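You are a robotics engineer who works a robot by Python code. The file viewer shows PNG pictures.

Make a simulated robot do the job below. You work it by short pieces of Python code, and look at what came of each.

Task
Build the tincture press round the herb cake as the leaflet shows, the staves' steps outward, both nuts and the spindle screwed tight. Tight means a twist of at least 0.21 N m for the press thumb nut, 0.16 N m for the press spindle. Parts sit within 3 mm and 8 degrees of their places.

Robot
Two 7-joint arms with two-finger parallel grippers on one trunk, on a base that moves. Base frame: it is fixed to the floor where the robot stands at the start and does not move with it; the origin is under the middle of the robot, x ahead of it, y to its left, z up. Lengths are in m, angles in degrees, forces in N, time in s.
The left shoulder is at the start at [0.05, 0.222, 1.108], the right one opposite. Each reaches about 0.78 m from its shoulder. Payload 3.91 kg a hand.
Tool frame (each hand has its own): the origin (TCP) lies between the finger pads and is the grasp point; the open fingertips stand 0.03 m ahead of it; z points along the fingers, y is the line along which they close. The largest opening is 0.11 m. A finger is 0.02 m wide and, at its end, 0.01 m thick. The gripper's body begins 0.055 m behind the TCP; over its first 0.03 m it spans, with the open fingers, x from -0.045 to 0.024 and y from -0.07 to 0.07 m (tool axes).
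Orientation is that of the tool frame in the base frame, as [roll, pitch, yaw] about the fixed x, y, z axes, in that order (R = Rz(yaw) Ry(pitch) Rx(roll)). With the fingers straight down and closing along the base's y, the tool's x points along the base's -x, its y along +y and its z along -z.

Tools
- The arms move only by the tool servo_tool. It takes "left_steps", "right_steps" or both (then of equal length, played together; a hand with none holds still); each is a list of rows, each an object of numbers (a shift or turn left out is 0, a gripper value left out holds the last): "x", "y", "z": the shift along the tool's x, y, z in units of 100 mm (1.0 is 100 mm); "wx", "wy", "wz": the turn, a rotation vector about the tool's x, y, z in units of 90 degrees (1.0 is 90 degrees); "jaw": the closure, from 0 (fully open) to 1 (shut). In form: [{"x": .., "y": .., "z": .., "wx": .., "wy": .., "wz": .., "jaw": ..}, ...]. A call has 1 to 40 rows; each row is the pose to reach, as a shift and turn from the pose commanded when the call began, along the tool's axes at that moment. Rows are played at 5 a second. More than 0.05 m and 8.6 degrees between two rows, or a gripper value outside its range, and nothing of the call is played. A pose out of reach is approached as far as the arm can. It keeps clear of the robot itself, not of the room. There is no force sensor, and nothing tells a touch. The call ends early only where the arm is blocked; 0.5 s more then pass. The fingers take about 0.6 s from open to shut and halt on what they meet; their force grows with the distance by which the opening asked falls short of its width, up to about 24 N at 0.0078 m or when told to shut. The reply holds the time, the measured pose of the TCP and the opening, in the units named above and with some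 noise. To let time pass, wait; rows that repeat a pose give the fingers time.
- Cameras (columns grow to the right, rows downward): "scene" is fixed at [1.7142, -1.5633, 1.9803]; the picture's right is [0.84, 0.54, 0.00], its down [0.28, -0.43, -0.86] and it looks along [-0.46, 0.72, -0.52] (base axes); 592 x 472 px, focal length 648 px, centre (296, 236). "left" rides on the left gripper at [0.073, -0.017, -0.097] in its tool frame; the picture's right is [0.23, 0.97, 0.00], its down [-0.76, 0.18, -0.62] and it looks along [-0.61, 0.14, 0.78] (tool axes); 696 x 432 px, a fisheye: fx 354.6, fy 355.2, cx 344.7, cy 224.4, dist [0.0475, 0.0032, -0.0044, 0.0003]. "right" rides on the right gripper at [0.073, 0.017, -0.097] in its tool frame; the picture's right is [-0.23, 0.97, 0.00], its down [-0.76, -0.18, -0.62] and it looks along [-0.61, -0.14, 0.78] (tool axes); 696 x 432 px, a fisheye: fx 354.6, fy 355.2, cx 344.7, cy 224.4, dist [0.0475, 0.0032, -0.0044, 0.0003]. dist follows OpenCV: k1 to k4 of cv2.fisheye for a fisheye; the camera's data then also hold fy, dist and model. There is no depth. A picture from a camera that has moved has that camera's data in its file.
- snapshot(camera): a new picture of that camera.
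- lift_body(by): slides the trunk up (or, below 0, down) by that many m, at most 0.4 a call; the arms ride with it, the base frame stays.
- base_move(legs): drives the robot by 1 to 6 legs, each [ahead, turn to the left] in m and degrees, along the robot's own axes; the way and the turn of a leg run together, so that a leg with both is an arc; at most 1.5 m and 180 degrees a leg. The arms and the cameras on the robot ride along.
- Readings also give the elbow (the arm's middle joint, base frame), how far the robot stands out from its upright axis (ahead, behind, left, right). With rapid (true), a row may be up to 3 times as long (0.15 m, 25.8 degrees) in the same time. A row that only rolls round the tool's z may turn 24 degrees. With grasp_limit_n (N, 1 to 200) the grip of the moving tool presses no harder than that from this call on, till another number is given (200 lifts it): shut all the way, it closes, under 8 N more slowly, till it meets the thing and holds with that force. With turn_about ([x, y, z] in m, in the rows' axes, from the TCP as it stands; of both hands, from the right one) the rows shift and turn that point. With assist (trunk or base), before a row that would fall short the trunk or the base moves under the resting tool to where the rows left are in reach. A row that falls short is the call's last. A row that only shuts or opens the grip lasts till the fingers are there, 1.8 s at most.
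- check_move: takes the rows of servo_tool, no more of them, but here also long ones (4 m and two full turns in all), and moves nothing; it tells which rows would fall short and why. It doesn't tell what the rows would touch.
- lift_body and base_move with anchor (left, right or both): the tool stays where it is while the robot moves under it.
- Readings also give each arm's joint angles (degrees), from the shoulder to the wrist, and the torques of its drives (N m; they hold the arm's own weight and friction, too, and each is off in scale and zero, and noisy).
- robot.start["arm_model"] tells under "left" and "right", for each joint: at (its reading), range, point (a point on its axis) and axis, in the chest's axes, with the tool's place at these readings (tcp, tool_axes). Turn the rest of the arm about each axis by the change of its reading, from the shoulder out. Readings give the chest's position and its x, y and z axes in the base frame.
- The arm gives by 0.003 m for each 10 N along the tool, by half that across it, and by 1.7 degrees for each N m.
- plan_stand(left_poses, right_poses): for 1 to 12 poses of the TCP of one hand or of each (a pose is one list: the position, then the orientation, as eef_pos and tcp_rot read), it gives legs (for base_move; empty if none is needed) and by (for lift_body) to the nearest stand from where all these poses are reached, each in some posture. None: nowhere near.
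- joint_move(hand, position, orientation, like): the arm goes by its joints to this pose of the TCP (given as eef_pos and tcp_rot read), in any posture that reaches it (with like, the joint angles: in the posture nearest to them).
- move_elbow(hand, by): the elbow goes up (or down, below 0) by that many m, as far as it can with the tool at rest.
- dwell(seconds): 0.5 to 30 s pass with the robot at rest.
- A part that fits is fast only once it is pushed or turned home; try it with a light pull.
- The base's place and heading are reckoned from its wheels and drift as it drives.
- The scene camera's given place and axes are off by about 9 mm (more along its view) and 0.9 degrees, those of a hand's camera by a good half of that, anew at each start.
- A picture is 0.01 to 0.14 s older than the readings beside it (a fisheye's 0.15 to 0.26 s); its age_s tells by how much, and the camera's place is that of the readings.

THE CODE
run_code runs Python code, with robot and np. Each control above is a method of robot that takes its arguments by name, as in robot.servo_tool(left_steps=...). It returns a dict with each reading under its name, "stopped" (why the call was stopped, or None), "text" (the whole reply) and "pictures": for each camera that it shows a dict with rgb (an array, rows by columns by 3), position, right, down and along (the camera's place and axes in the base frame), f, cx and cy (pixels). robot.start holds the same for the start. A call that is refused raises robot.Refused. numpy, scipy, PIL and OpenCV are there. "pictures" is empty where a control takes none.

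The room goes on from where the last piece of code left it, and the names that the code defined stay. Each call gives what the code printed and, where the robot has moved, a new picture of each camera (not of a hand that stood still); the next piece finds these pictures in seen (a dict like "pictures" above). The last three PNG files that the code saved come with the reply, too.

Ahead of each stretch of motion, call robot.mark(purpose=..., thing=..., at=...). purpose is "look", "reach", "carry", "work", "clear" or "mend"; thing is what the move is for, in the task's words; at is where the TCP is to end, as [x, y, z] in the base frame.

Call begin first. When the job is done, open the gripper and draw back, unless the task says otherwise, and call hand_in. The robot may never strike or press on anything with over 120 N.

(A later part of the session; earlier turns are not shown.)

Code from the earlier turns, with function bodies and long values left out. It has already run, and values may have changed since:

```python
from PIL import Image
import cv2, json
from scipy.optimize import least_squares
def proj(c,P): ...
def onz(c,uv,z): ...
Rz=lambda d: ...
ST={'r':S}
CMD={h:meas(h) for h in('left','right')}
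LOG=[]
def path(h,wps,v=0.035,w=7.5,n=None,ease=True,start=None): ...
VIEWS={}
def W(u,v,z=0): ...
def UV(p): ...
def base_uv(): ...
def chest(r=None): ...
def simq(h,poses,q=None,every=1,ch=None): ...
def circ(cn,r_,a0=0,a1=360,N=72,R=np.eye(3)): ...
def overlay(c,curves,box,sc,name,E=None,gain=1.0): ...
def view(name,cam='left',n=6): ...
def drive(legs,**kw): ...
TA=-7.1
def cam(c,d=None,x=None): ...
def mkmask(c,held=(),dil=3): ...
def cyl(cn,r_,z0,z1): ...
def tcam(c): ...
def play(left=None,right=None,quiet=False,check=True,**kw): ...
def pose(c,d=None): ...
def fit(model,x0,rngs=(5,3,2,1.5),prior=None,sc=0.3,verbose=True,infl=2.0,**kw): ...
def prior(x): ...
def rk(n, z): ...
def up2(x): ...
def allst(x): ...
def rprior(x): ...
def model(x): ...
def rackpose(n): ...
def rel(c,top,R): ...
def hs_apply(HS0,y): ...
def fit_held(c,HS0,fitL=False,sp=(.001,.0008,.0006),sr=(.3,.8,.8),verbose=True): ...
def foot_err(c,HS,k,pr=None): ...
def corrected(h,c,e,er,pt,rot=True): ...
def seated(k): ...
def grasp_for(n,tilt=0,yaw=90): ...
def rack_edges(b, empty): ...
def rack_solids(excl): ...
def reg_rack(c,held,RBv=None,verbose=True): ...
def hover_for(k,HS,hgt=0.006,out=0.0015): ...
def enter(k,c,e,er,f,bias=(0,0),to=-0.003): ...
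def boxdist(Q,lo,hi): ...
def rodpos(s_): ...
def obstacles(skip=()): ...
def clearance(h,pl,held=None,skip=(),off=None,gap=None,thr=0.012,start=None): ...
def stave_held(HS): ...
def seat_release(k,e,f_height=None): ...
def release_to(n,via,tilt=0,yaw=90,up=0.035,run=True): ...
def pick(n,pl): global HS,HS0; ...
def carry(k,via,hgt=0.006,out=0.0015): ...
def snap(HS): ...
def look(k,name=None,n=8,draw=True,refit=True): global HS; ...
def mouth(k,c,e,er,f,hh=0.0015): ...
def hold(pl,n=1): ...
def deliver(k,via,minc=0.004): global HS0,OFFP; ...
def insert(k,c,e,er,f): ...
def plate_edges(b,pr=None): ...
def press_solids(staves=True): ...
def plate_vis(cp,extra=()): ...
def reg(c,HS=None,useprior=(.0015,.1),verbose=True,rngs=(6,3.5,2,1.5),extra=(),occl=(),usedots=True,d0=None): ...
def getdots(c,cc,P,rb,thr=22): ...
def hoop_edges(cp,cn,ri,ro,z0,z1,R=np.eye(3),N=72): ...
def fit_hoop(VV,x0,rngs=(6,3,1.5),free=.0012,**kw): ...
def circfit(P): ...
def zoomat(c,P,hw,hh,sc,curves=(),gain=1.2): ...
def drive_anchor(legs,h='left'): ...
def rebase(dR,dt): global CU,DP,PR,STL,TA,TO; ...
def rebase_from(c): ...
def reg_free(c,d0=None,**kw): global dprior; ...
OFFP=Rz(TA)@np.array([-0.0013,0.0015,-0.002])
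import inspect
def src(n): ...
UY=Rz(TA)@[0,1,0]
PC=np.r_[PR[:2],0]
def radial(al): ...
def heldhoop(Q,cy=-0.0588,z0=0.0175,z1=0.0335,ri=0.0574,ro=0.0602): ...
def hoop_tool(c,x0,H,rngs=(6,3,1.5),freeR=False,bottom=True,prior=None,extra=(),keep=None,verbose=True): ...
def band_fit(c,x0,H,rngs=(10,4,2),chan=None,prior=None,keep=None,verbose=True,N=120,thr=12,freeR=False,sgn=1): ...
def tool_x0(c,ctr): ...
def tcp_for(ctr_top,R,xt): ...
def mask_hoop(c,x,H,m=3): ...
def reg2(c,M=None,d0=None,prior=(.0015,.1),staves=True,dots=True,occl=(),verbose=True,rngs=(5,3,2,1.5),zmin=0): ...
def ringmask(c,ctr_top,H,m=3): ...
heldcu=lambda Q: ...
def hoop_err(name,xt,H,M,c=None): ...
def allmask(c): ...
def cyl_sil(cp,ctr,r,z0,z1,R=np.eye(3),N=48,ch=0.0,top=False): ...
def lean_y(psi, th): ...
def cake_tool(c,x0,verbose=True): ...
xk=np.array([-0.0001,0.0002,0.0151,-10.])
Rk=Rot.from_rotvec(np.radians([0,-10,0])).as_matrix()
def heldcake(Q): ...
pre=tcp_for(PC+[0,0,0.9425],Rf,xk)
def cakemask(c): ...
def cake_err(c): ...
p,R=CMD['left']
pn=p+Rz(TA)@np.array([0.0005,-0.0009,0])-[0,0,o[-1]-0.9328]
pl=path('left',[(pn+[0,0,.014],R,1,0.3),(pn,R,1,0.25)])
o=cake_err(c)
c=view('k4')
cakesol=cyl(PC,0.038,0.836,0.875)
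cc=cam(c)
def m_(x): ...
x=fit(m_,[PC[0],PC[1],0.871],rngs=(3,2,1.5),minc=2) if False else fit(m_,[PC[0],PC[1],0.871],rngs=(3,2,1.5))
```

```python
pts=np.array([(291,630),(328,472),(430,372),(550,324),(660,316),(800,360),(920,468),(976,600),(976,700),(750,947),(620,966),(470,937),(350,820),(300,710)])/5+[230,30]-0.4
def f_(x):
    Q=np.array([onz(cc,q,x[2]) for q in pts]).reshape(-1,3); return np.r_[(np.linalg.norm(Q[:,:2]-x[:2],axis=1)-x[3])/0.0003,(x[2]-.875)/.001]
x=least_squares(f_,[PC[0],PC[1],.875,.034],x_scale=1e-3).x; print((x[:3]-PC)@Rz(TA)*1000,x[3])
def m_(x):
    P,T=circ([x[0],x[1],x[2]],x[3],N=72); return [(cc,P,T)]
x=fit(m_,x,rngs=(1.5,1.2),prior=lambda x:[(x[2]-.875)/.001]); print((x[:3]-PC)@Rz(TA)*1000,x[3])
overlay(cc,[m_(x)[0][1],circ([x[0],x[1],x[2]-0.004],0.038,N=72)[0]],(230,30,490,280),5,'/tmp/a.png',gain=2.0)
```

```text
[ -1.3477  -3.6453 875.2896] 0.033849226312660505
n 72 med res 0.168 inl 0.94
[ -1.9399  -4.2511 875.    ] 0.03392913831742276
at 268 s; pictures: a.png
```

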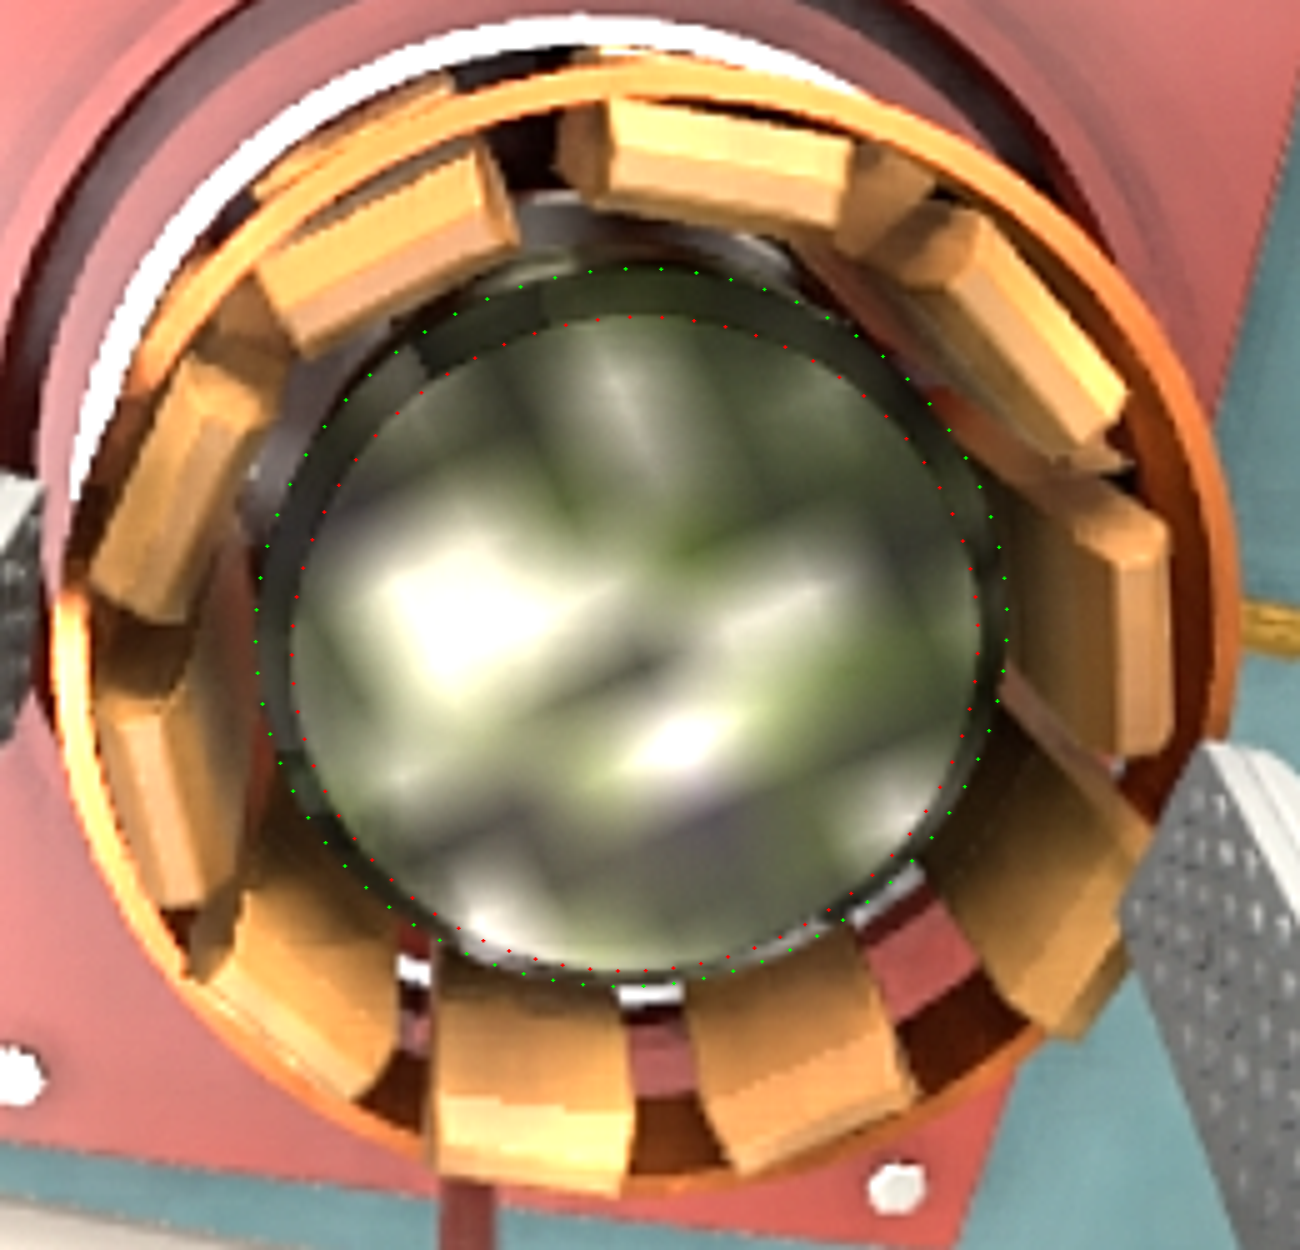

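```python
CAKE=x.copy(); cofs=np.r_[CAKE[:2]-PC[:2],0]; cdir=-cofs/np.linalg.norm(cofs)
p,R=pose(c); pc_,Rc=CMD['left']; tipt=np.array([-0.01,0,0.03]); tip=p+R@tipt
goal=PC+cofs-cdir*0.006+[0,0,0.879]; pn=pc_+(goal-tip); print((goal-tip)@Rz(TA)*1000)
pl=[(pc_+[0,0,0.001],Rc,0.45),(pc_+[0,0,0.001],Rc,0.8)]+path('left',[(pn,Rc,1.0,0.25)],start=(pc_,Rc))
pl=pl[:2]+[(a,b,1.0) for a,b,_ in pl[2:]]
clearance('left',pl[2:],thr=0.015,start=(pc_,Rc))
robot.mark(purpose='mend',thing='herb cake',at=[float(v) for v in pn])
play(left=hold(pl,2)); c=view('k5')
def cake_now(c,x0,z=None,Rr=None):
    reg2(c,allmask(c),staves=True,dots=False,prior=(.002,.2),occl=[cakesol],verbose=False); mkmask(c); cc=cam(c)
    def m_(x): P,T=circ([x[0],x[1],x[2]],x[3],N=72); return [(cc,P,T)]
    x=fit(m_,x0,rngs=(2.5,1.5,1.2),prior=lambda x:[(x[2]-x0[2])/1e-5]); print('cake',np.round((x[:3]-PC)@Rz(TA)*1000,2),round(x[3]*1000,2),'tip z',round((pose(c)[0]+pose(c)[1]@tipt)[2],4),'cam',UV(cc['position']))
    overlay(cc,[m_(x)[0][1]],(200,30,520,320),4,'/tmp/a.png',gain=1.8); return x
x5=cake_now(c,CAKE); print('prev cam',UV(cam(VIEWS['k4'])['position']))
```

```text
[  2.1539 -10.4691 -22.8261]
rows 9 clearance: {'st3': (1.4, 'f-', 0), 'st2': (1.4, 'f-', 0), 'st8': (2.2, 'f+', 0), 'st7': (0.2, 'f+', 0), 'copper': (13.4, 'f+', 0)}
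t 270.6 stopped None base [0.9286, -0.7063, 18.6] chest [0.9301, -0.7055, 1.1041]
  left [1.0327, -0.2788, 0.9088] [179.8, -10.4, -10.5] gap 0.0002 q [88.3, 116.3, -90.8, 142.2, -90.5, 77.7, -3.2] tau [1.29, 1.24, 4.31, -0.61, -0.03, -0.25, 0.03] elb [0.7108, -0.2522, 1.1089]
  err mm (table axes) left [-1.1  2.  -1.8] deg [-0.22 -0.39  0.08]
n 49 med res 0.183 inl 0.9
cake [ -2.02  -4.16 875.  ] 33.97 tip z 0.8777 cam [[0.6059 0.2071 1.0163]]
prev cam [[0.6047 0.2161 1.0403]]
at 271 s; pictures: scene, left, a.png
```

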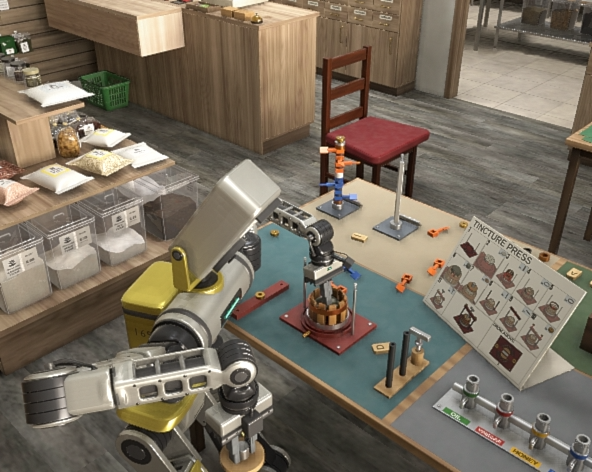

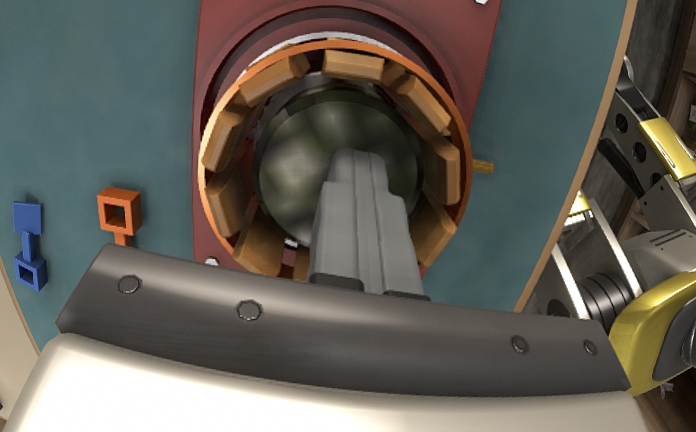

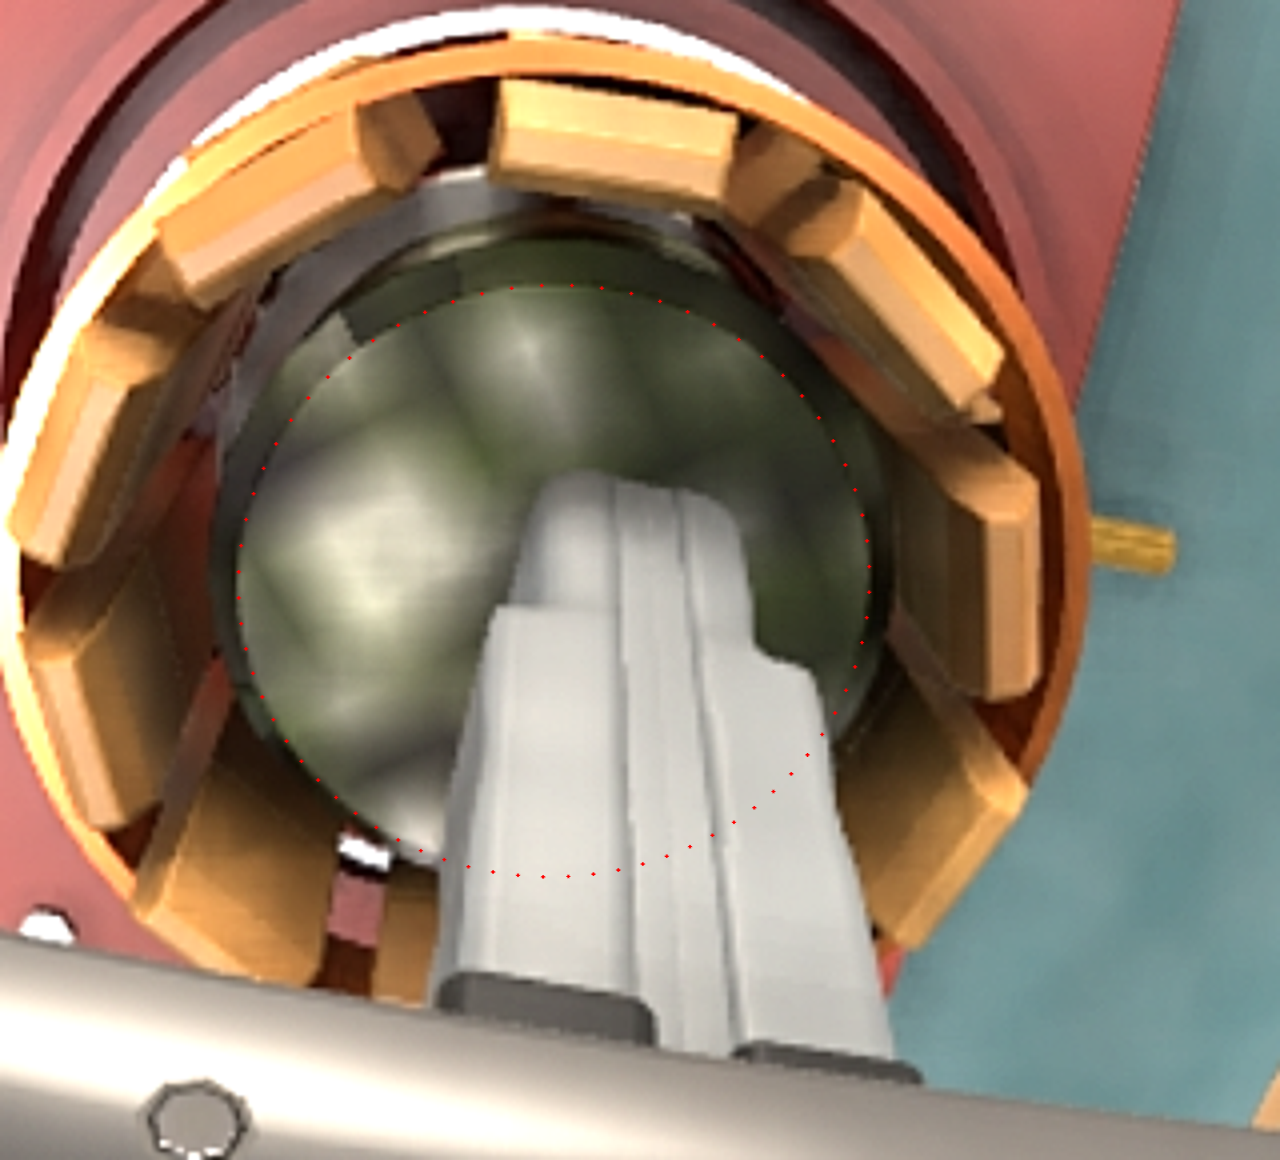

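```python
p,R=CMD['left']; p1=p-[0,0,0.004]; p2=p1+cdir*0.0048
robot.mark(purpose='mend',thing='herb cake',at=[float(v) for v in p2])
pl=[(p-[0,0,0.0025],R,1.0),(p1,R,1.0)]+[(p1+(p2-p1)*t,R,1.0) for t in(.3,.65,1,1,1)]
play(left=pl); c=view('k6'); x6=cake_now(c,x5+np.r_[cdir*0.003,0])
```

```text
t 272.1 stopped None base [0.9286, -0.7063, 18.6] chest [0.9307, -0.7068, 1.1049]
  left [1.034, -0.2766, 0.9089] [179.6, -10.3, -10.3] gap 0.0002 q [88.1, 115.7, -90.8, 141.4, -90.5, 77.5, -3.4] tau [-0.1, 1.2, 3.19, -1.11, -0.54, -0.39, 0.02] elb [0.7125, -0.2524, 1.1058]
  err mm (table axes) left [-2.1 -0.   2.3] deg [-0.41 -0.27  0.25]
n 48 med res 0.14 inl 0.96
cake [ -0.51  -1.84 875.  ] 33.89 tip z 0.8774 cam [[0.6076 0.2102 1.0157]]
at 272 s; pictures: scene, a.png
```

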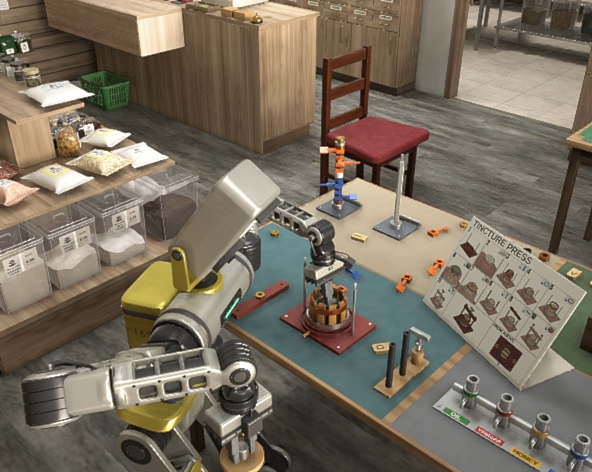

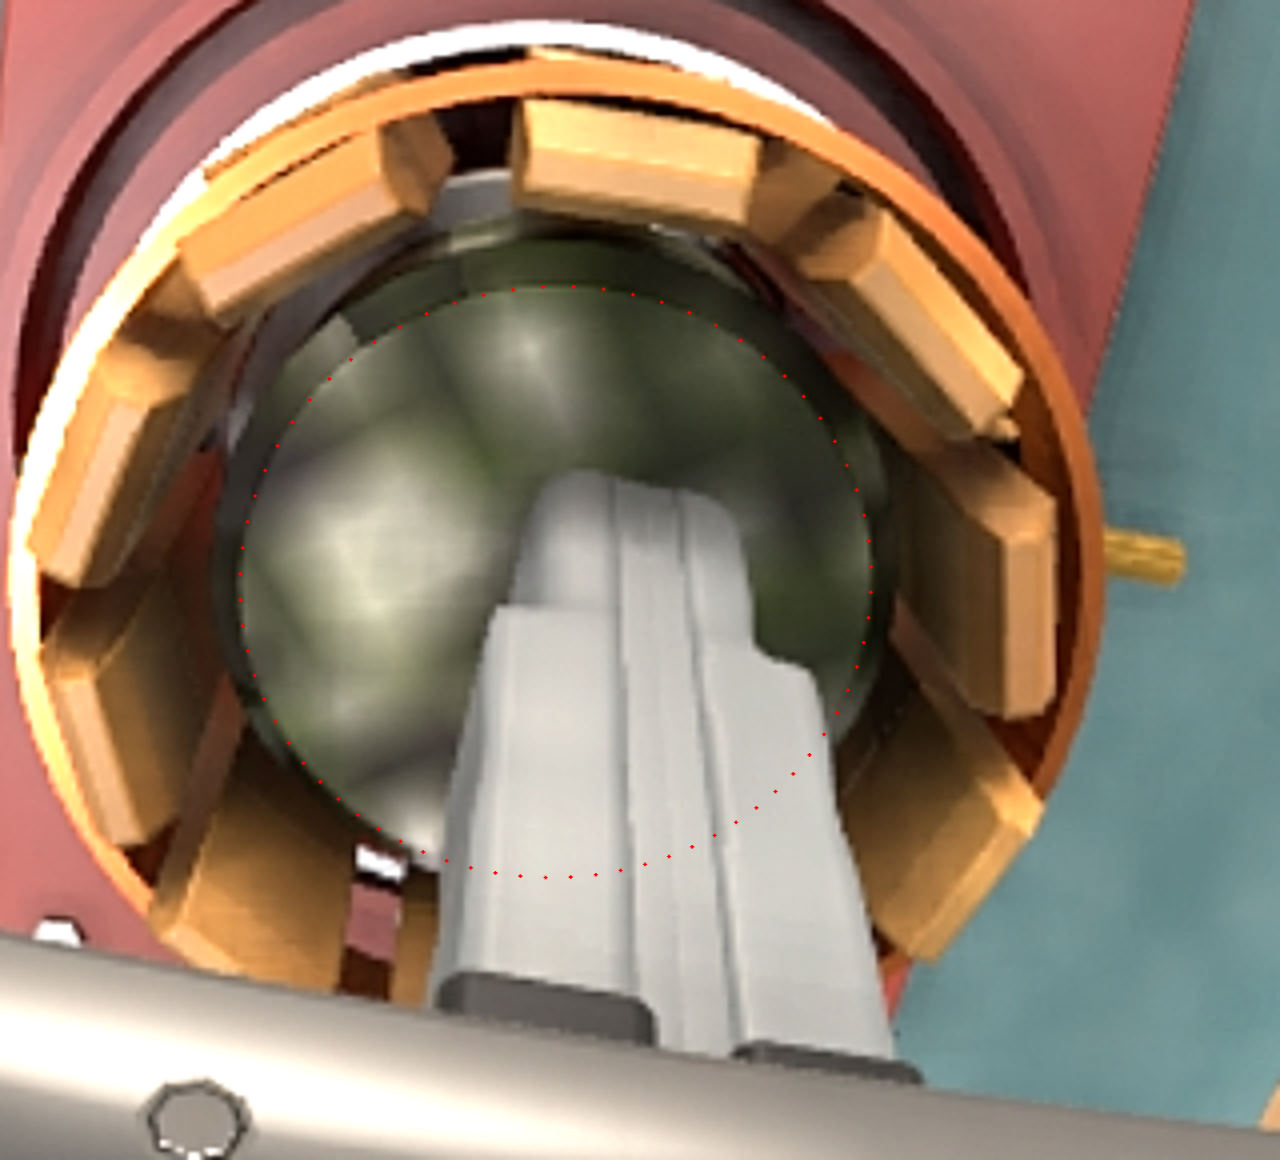

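```python
s=view('sc','scene',n=4)
for px in [(0,352),(100,308),(200,262),(0,395),(235,255),(352,182)]:
    print(px,[np.round(UV(onz(s,np.array(px,float),z))[0][:2],2) for z in(0,0.4,0.8)])
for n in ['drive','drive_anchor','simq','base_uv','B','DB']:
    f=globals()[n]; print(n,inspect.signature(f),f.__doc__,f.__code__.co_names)
Image.fromarray(np.clip(s['f32'],0,255).astype(np.uint8)).resize((1480,1180),Image.BICUBIC).save('/tmp/a.png')
```

```text
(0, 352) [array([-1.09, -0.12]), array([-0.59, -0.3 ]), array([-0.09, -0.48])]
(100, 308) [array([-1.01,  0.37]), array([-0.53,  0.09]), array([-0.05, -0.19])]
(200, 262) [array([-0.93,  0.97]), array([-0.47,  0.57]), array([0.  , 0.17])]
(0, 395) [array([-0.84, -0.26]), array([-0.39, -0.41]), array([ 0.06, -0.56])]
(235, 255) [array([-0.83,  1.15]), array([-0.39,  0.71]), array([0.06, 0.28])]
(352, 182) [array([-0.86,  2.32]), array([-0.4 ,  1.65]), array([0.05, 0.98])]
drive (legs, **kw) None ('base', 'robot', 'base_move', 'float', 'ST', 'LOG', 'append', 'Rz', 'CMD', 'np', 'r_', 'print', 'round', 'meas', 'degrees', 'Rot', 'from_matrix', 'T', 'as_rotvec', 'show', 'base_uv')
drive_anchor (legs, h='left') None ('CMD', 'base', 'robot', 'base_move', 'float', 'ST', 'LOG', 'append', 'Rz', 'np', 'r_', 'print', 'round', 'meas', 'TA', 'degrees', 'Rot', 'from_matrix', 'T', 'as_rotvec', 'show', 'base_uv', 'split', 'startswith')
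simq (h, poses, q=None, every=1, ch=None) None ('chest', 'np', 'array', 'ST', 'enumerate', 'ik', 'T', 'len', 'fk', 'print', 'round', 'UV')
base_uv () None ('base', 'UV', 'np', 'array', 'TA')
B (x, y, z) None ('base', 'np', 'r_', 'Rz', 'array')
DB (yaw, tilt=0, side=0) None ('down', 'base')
at 272 s; pictures: a.png
```

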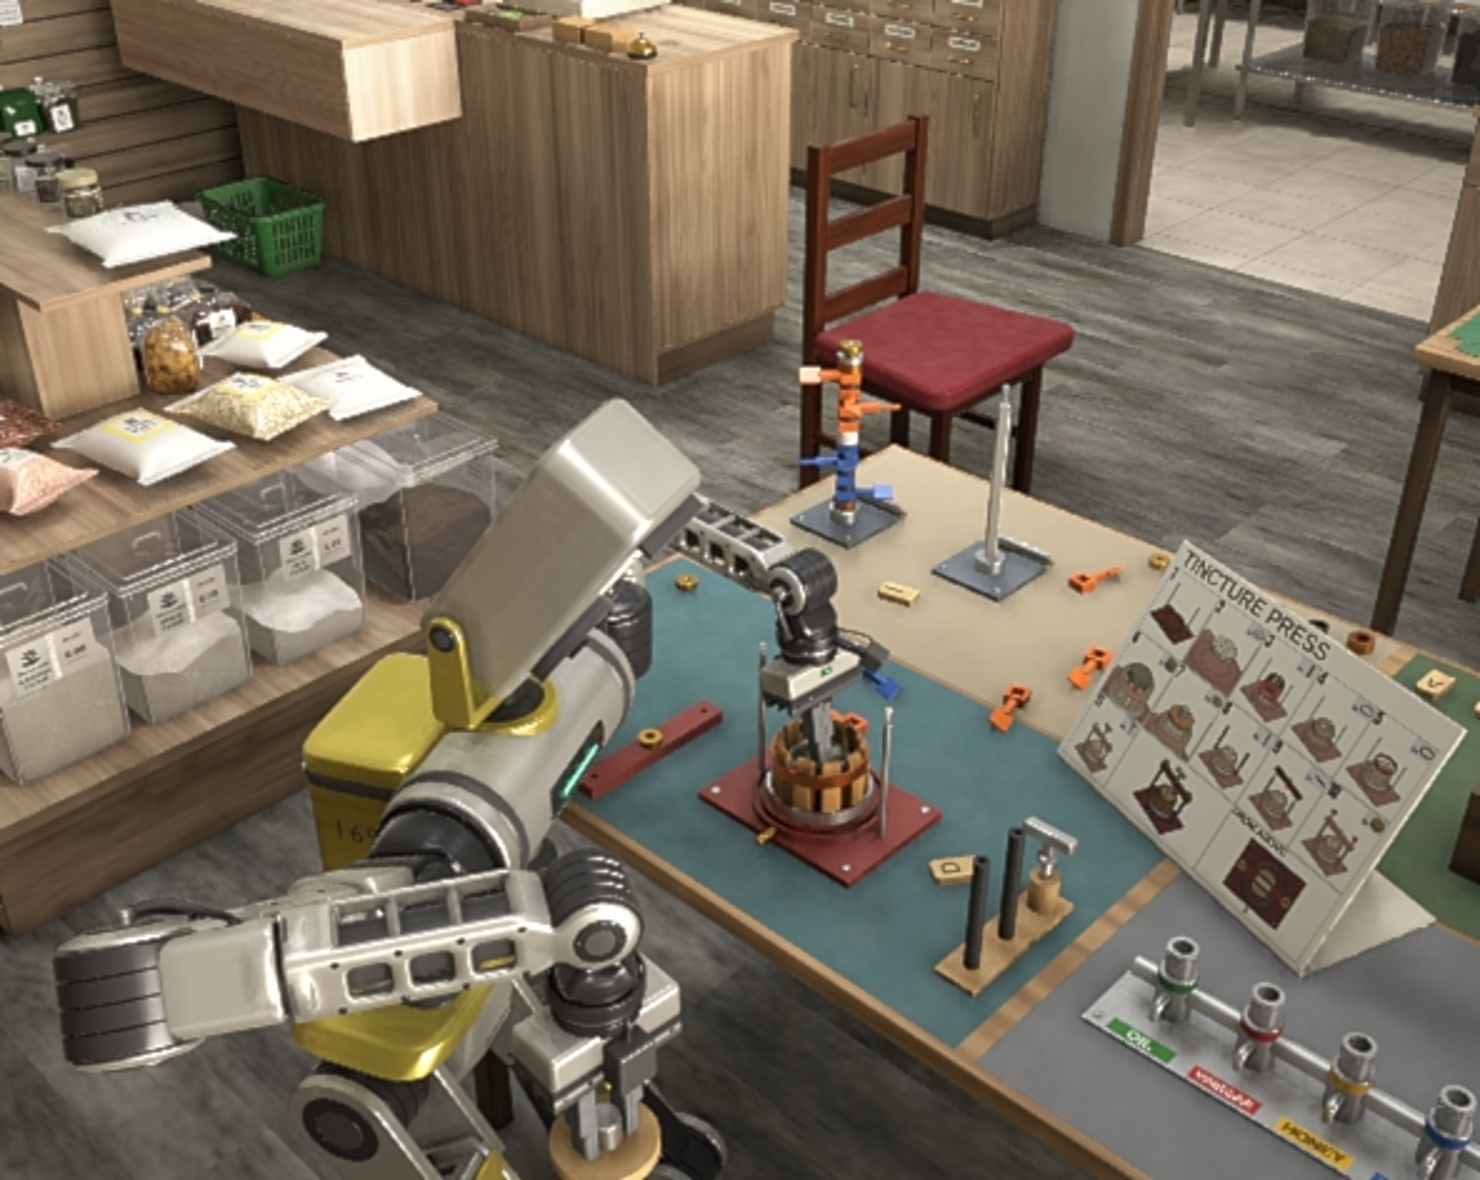

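```python
p,R=CMD['left']; up=W(0.545,0.235,1.045)
pl=[(p+[0,0,0.003],R,1.0),(p+[0,0,0.008],R,1.0)]
pl+=path('left',[(p+[0,0,0.05]+UY*0.004,R,0.9),(up,lean_y(182,8),0.4)],start=(pl[-1][0],R))
simq('left',pl,every=3); assert clearance('left',pl,thr=0.015)>0.003
robot.mark(purpose='clear',thing='herb cake',at=[float(v) for v in up])
play(left=hold(pl,1)); c=view('k7'); x7=cake_now(c,np.r_[PC[:2],0.8772,0.0333])
```

```text
0 [ 88. 115. -91. 142. -91.  78.  -3.] err 0.0 0.0 elbow uv [0.24 0.18 1.11]
3 [ 92. 114. -80. 140. -81.  88.  -3.] err 0.0 0.0 elbow uv [0.24 0.18 1.1 ]
6 [ 96. 109. -67. 129. -72. 105.  -1.] err 0.0 0.0 elbow uv [0.26 0.2  1.1 ]
7 [ 97. 108. -66. 127. -72. 107.  -1.] err 0.0 0.0 elbow uv [0.26 0.2  1.1 ]
rows 8 clearance: {}
t 274.1 stopped None base [0.9286, -0.7063, 18.6] chest [0.9304, -0.7053, 1.108]
  left [1.0264, -0.2293, 1.0466] [179.7, -8.2, -4.5] gap 0.0664 q [97.0, 108.8, -66.5, 126.9, -72.1, 106.8, -1.3] tau [1.57, -1.06, 4.31, -1.72, -0.08, -0.23, 0.08] elb [0.7395, -0.2295, 1.1055]
  err mm (table axes) left [-2.2  1.5  1.6] deg [-0.29 -0.21  0.08]
n 69 med res 0.151 inl 0.96
cake [  0.27  -1.13 877.2 ] 33.58 tip z 1.012 cam [[0.5969 0.2605 1.1485]]
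at 274 s; pictures: scene, left, a.png
```

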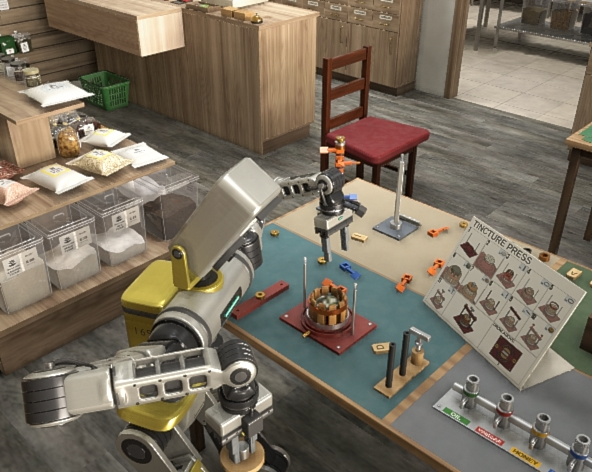

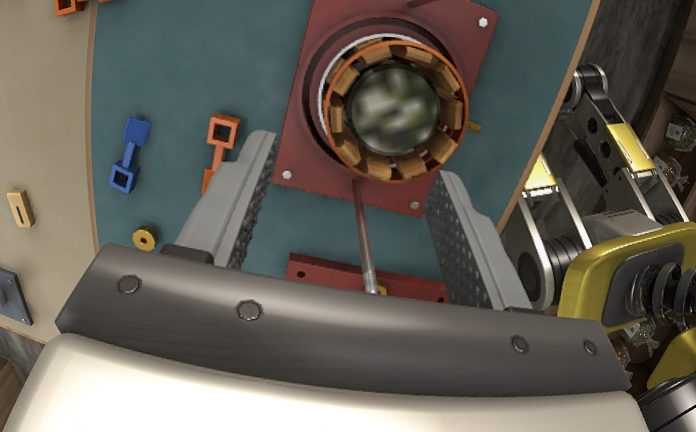

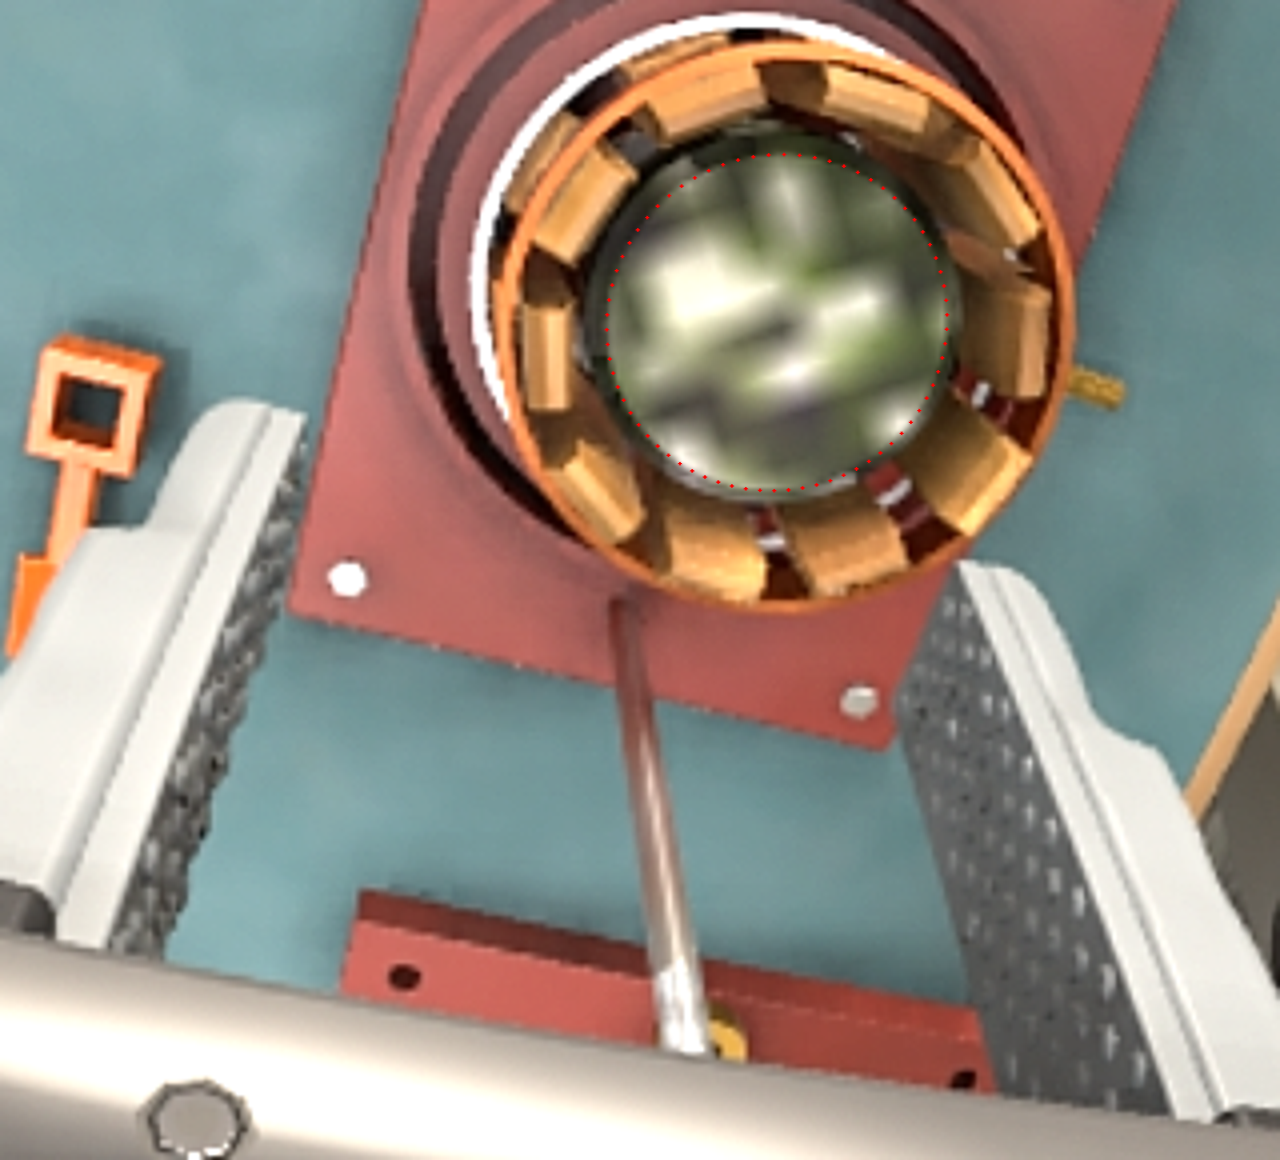

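```python
last=None
for r in LOG:
    b=r.get('robot x, y, heading')
    if b is not None and (last is None or np.abs(np.array(b)-last).max()>1e-3):
        last=np.array(b); print(r['time'],b,UV(np.r_[b[:2],0])[0][:2].round(3),round(b[2]-TA,1),r['chest position'][2],r['stands out'])
# right-arm IK at the planned stand
def chest_at(b,th,z=1.107): return W(b[0],b[1],z),Rz(TA+th)
ch=chest_at((0.43,-0.2486),78)
print(type(chest(ST['r'])), [np.shape(a) for a in chest(ST['r'])])
```

```text
1.9 [-0.0043, 0.0013, -0.1] [-0.508  0.347] 6.5 1.1077 [0.47, 0.293, 0.459, 0.553]
11.3 [0.2933, 0.9348, 35.8] [-0.32   1.308] 42.4 1.1084 [0.471, 0.293, 0.46, 0.553]
17.1 [1.2459, 0.9188, -7.8] [0.628 1.402] -1.2 1.1076 [0.471, 0.293, 0.46, 0.553]
35.1 [1.2471, 0.9205, 174.4] [0.629 1.404] 181.0 1.1073 [0.471, 0.293, 0.46, 0.554]
55.8 [0.1053, 0.068, -97.3] [-0.406  0.426] -90.7 1.1073 [0.421, 0.293, 0.437, 0.554]
63.8 [0.7211, -0.7728, -7.1] [ 0.302 -0.339] -0.5 1.1063 [0.42, 0.293, 0.437, 0.554]
68.4 [0.9097, -0.7166, 73.6] [ 0.483 -0.261] 80.2 1.1063 [0.42, 0.293, 0.437, 0.554]
226.0 [0.908, -0.7187, 32.5] [ 0.482 -0.263] 39.1 1.1088 [0.424, 0.293, 0.576, 0.554]
228.1 [0.908, -0.7187, 32.4] [ 0.482 -0.263] 39.0 1.1088 [0.516, 0.293, 0.626, 0.555]
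231.3 [0.9286, -0.7063, 18.6] [ 0.501 -0.249] 25.2 1.1071 [0.346, 0.293, 0.711, 0.553]
<class 'tuple'> [(3,), (3, 3)]
at 274 s; pictures: none, as the robot has not moved
```

```python
def sw(h,b,th,p,zc=1.107):
    s=W(b[0],b[1],zc)+Rz(TA+th)@np.array([.05,.222*(1 if h=='left' else -1),0]); w=p+[0,0,0.19]; return round(float(np.linalg.norm(w-s)),3)
am=robot.start['arm_model']['left']; pts_=np.array(am['point']); print(np.linalg.norm(pts_[3]-pts_[1]),np.linalg.norm(pts_[5]-pts_[3]),np.linalg.norm(np.array(am['tcp'])-pts_[5]))
for b,th in (((0.43,-0.256),78),((0.44,-0.256),75),((0.43,-0.256),65),((0.43,-0.256),50),((0.44,-0.256),45),((0.42,-0.256),45)):
    print(b,th,'R:',{k:sw('right',b,th,W(*v)) for k,v in dict(ctr=(.5545,.1985,.92),ctrhi=(.5545,.1985,1.1),rodL=(.463,.1985,1.12),s1=(.835,.1,.94),s2=(.835,.17,.94),spin=(.835,.25,.95)).items()})
    print('          L:',{k:sw('left',b,th,W(*v)) for k,v in dict(beam=(.335,.135,.835),ctr=(.5545,.1985,1.03),n1=(.09,.448,.83),n2=(.331,.428,.83),rL=(.463,.1985,1.02),rR=(.646,.1985,1.02)).items()})
print(sw('left',(0.5007,-0.2486),25.2,W(.2409,.5245,.8505)-UY*0.033), UV(np.array([0.7586,0.093,0.8477])))
```

```text
0.29828640599262984 0.28864971851709814 0.19000021052619914
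(0.43, -0.256) 78 R: {'ctr': 0.463, 'ctrhi': 0.498, 'rodL': 0.532, 's1': 0.396, 's2': 0.46, 'spin': 0.535}
          L: {'beam': 0.327, 'ctr': 0.502, 'n1': 0.629, 'n2': 0.605, 'rL': 0.444, 'rR': 0.564}
(0.44, -0.256) 75 R: {'ctr': 0.477, 'ctrhi': 0.511, 'rodL': 0.546, 's1': 0.402, 's2': 0.467, 'spin': 0.543}
          L: {'beam': 0.312, 'ctr': 0.484, 'n1': 0.623, 'n2': 0.592, 'rL': 0.427, 'rR': 0.546}
(0.43, -0.256) 65 R: {'ctr': 0.512, 'ctrhi': 0.544, 'rodL': 0.575, 's1': 0.444, 's2': 0.509, 'spin': 0.585}
          L: {'beam': 0.278, 'ctr': 0.453, 'n1': 0.593, 'n2': 0.558, 'rL': 0.394, 'rR': 0.517}
(0.43, -0.256) 50 R: {'ctr': 0.564, 'ctrhi': 0.593, 'rodL': 0.618, 's1': 0.504, 's2': 0.568, 'spin': 0.644}
          L: {'beam': 0.229, 'ctr': 0.396, 'n1': 0.567, 'n2': 0.512, 'rL': 0.339, 'rR': 0.459}
(0.44, -0.256) 45 R: {'ctr': 0.581, 'ctrhi': 0.609, 'rodL': 0.634, 's1': 0.519, 's2': 0.584, 'spin': 0.66}
          L: {'beam': 0.216, 'ctr': 0.37, 'n1': 0.567, 'n2': 0.499, 'rL': 0.317, 'rR': 0.432}
(0.42, -0.256) 45 R: {'ctr': 0.579, 'ctrhi': 0.607, 'rodL': 0.629, 's1': 0.527, 's2': 0.592, 'spin': 0.667}
          L: {'beam': 0.218, 'ctr': 0.384, 'n1': 0.559, 'n2': 0.5, 'rL': 0.326, 'rR': 0.447}
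0.563 [[0.2396 0.5258 0.8477]]
at 274 s; pictures: none, as the robot has not moved
```

```python
robot.mark(purpose='carry',thing='follower',at=[float(v) for v in W(0.80,-0.06,1.08)])
r=drive([[-0.136,0],[0.0707,52.8]])
print(ST['r']['text'])
cl=view('d1l','left'); cr=view('d1r','right',n=10)
```

```text
left cmd-meas [-3.1 -1.2 -0.3] [-0.05 -0.36  0.08]
right cmd-meas [-0.3 -2.1 -2.7] [ 0.15  0.13 -0.2 ]
t 278.1 stopped None base [0.8503, -0.7018, 71.8] chest [0.8494, -0.7018, 1.1079]
  left [0.5264, -0.3384, 1.0447] [179.7, -8.2, 48.7] gap 0.0664 q [96.8, 108.8, -66.6, 127.1, -72.2, 106.6, -1.3] tau [1.86, -0.87, 4.34, -1.84, -0.04, -0.23, 0.04] elb [0.3565, -0.5726, 1.1058]
  right [1.2475, -0.5499, 1.0773] [179.8, 0.0, -138.3] gap 0.025 q [18.6, 120.0, 3.7, 128.1, -52.8, 89.8, -115.9] tau [3.02, 7.19, 3.98, -3.1, -0.08, -0.04, 0.01] elb [1.3126, -0.8315, 1.2552]
table coords [ 0.4224 -0.2531 78.4202]
time: 278.1
left_eef_pos: [0.5264, -0.3384, 1.0447]
left_tcp_rot: [179.7, -8.2, 48.7]
left_finger_gap: 0.0664
left_joint angles: [96.8, 108.8, -66.6, 127.1, -72.2, 106.6, -1.3]
left_joint torques: [1.86, -0.87, 4.34, -1.84, -0.04, -0.23, 0.04]
left_elbow: [0.3565, -0.5726, 1.1058]
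right_eef_pos: [1.2475, -0.5499, 1.0773]
right_tcp_rot: [179.8, 0.0, -138.3]
right_finger_gap: 0.025
right_joint angles: [18.6, 120.0, 3.7, 128.1, -52.8, 89.8, -115.9]
right_joint torques: [3.02, 7.19, 3.98, -3.1, -0.08, -0.04, 0.01]
right_elbow: [1.3126, -0.8315, 1.2552]
trunk travel left (down, up): [-0.35, 0.133]
robot x, y, heading: [0.8503, -0.7018, 71.8]
stands out: [0.326, 0.293, 0.571, 0.554]
chest position: [0.8494, -0.7018, 1.1079]
chest axes: [[0.3132, 0.9497, 0.0], [-0.9497, 0.3132, 0.0], [0.0, 0.0, 1.0]]
at 278 s; pictures: scene, right, left
```

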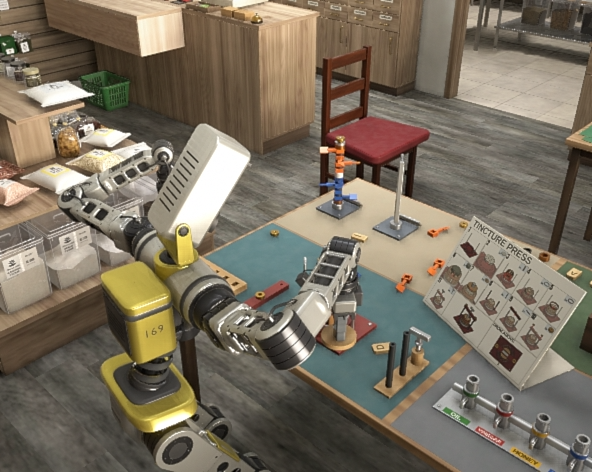

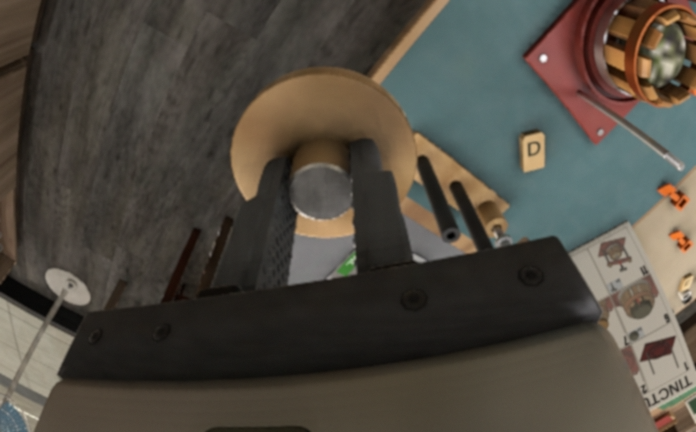

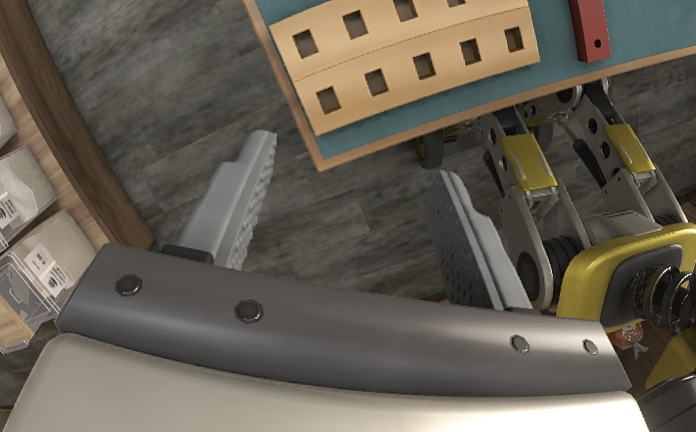

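```python
c=cr
try:
    reg2(c,allmask(c),staves=False,dots=False,prior=(.004,.3),occl=[cakesol],rngs=(8,5,3,2))
except Exception as e: print('err',e)
cc=cam(c); rp=np.vstack([np.array([[*rodpos(s_)[:2],z] for z in np.arange(.81,.986,.005)]) for s_ in(-1,1)])
overlay(cc,[reg2.P,rp,circ(PC+[0,0,.887],.0543,N=60)[0]],(490,0,696,200),6,'/tmp/a.png',gain=1.3)
overlay(cc,[],(210,50,540,270),4,'/tmp/b.png',gain=1.5)
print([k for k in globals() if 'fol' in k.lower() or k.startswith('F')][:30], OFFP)
```

```text
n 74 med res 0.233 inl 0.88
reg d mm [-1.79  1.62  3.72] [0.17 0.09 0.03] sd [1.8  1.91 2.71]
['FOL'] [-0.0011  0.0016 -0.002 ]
at 278 s; pictures: a.png, b.png
```

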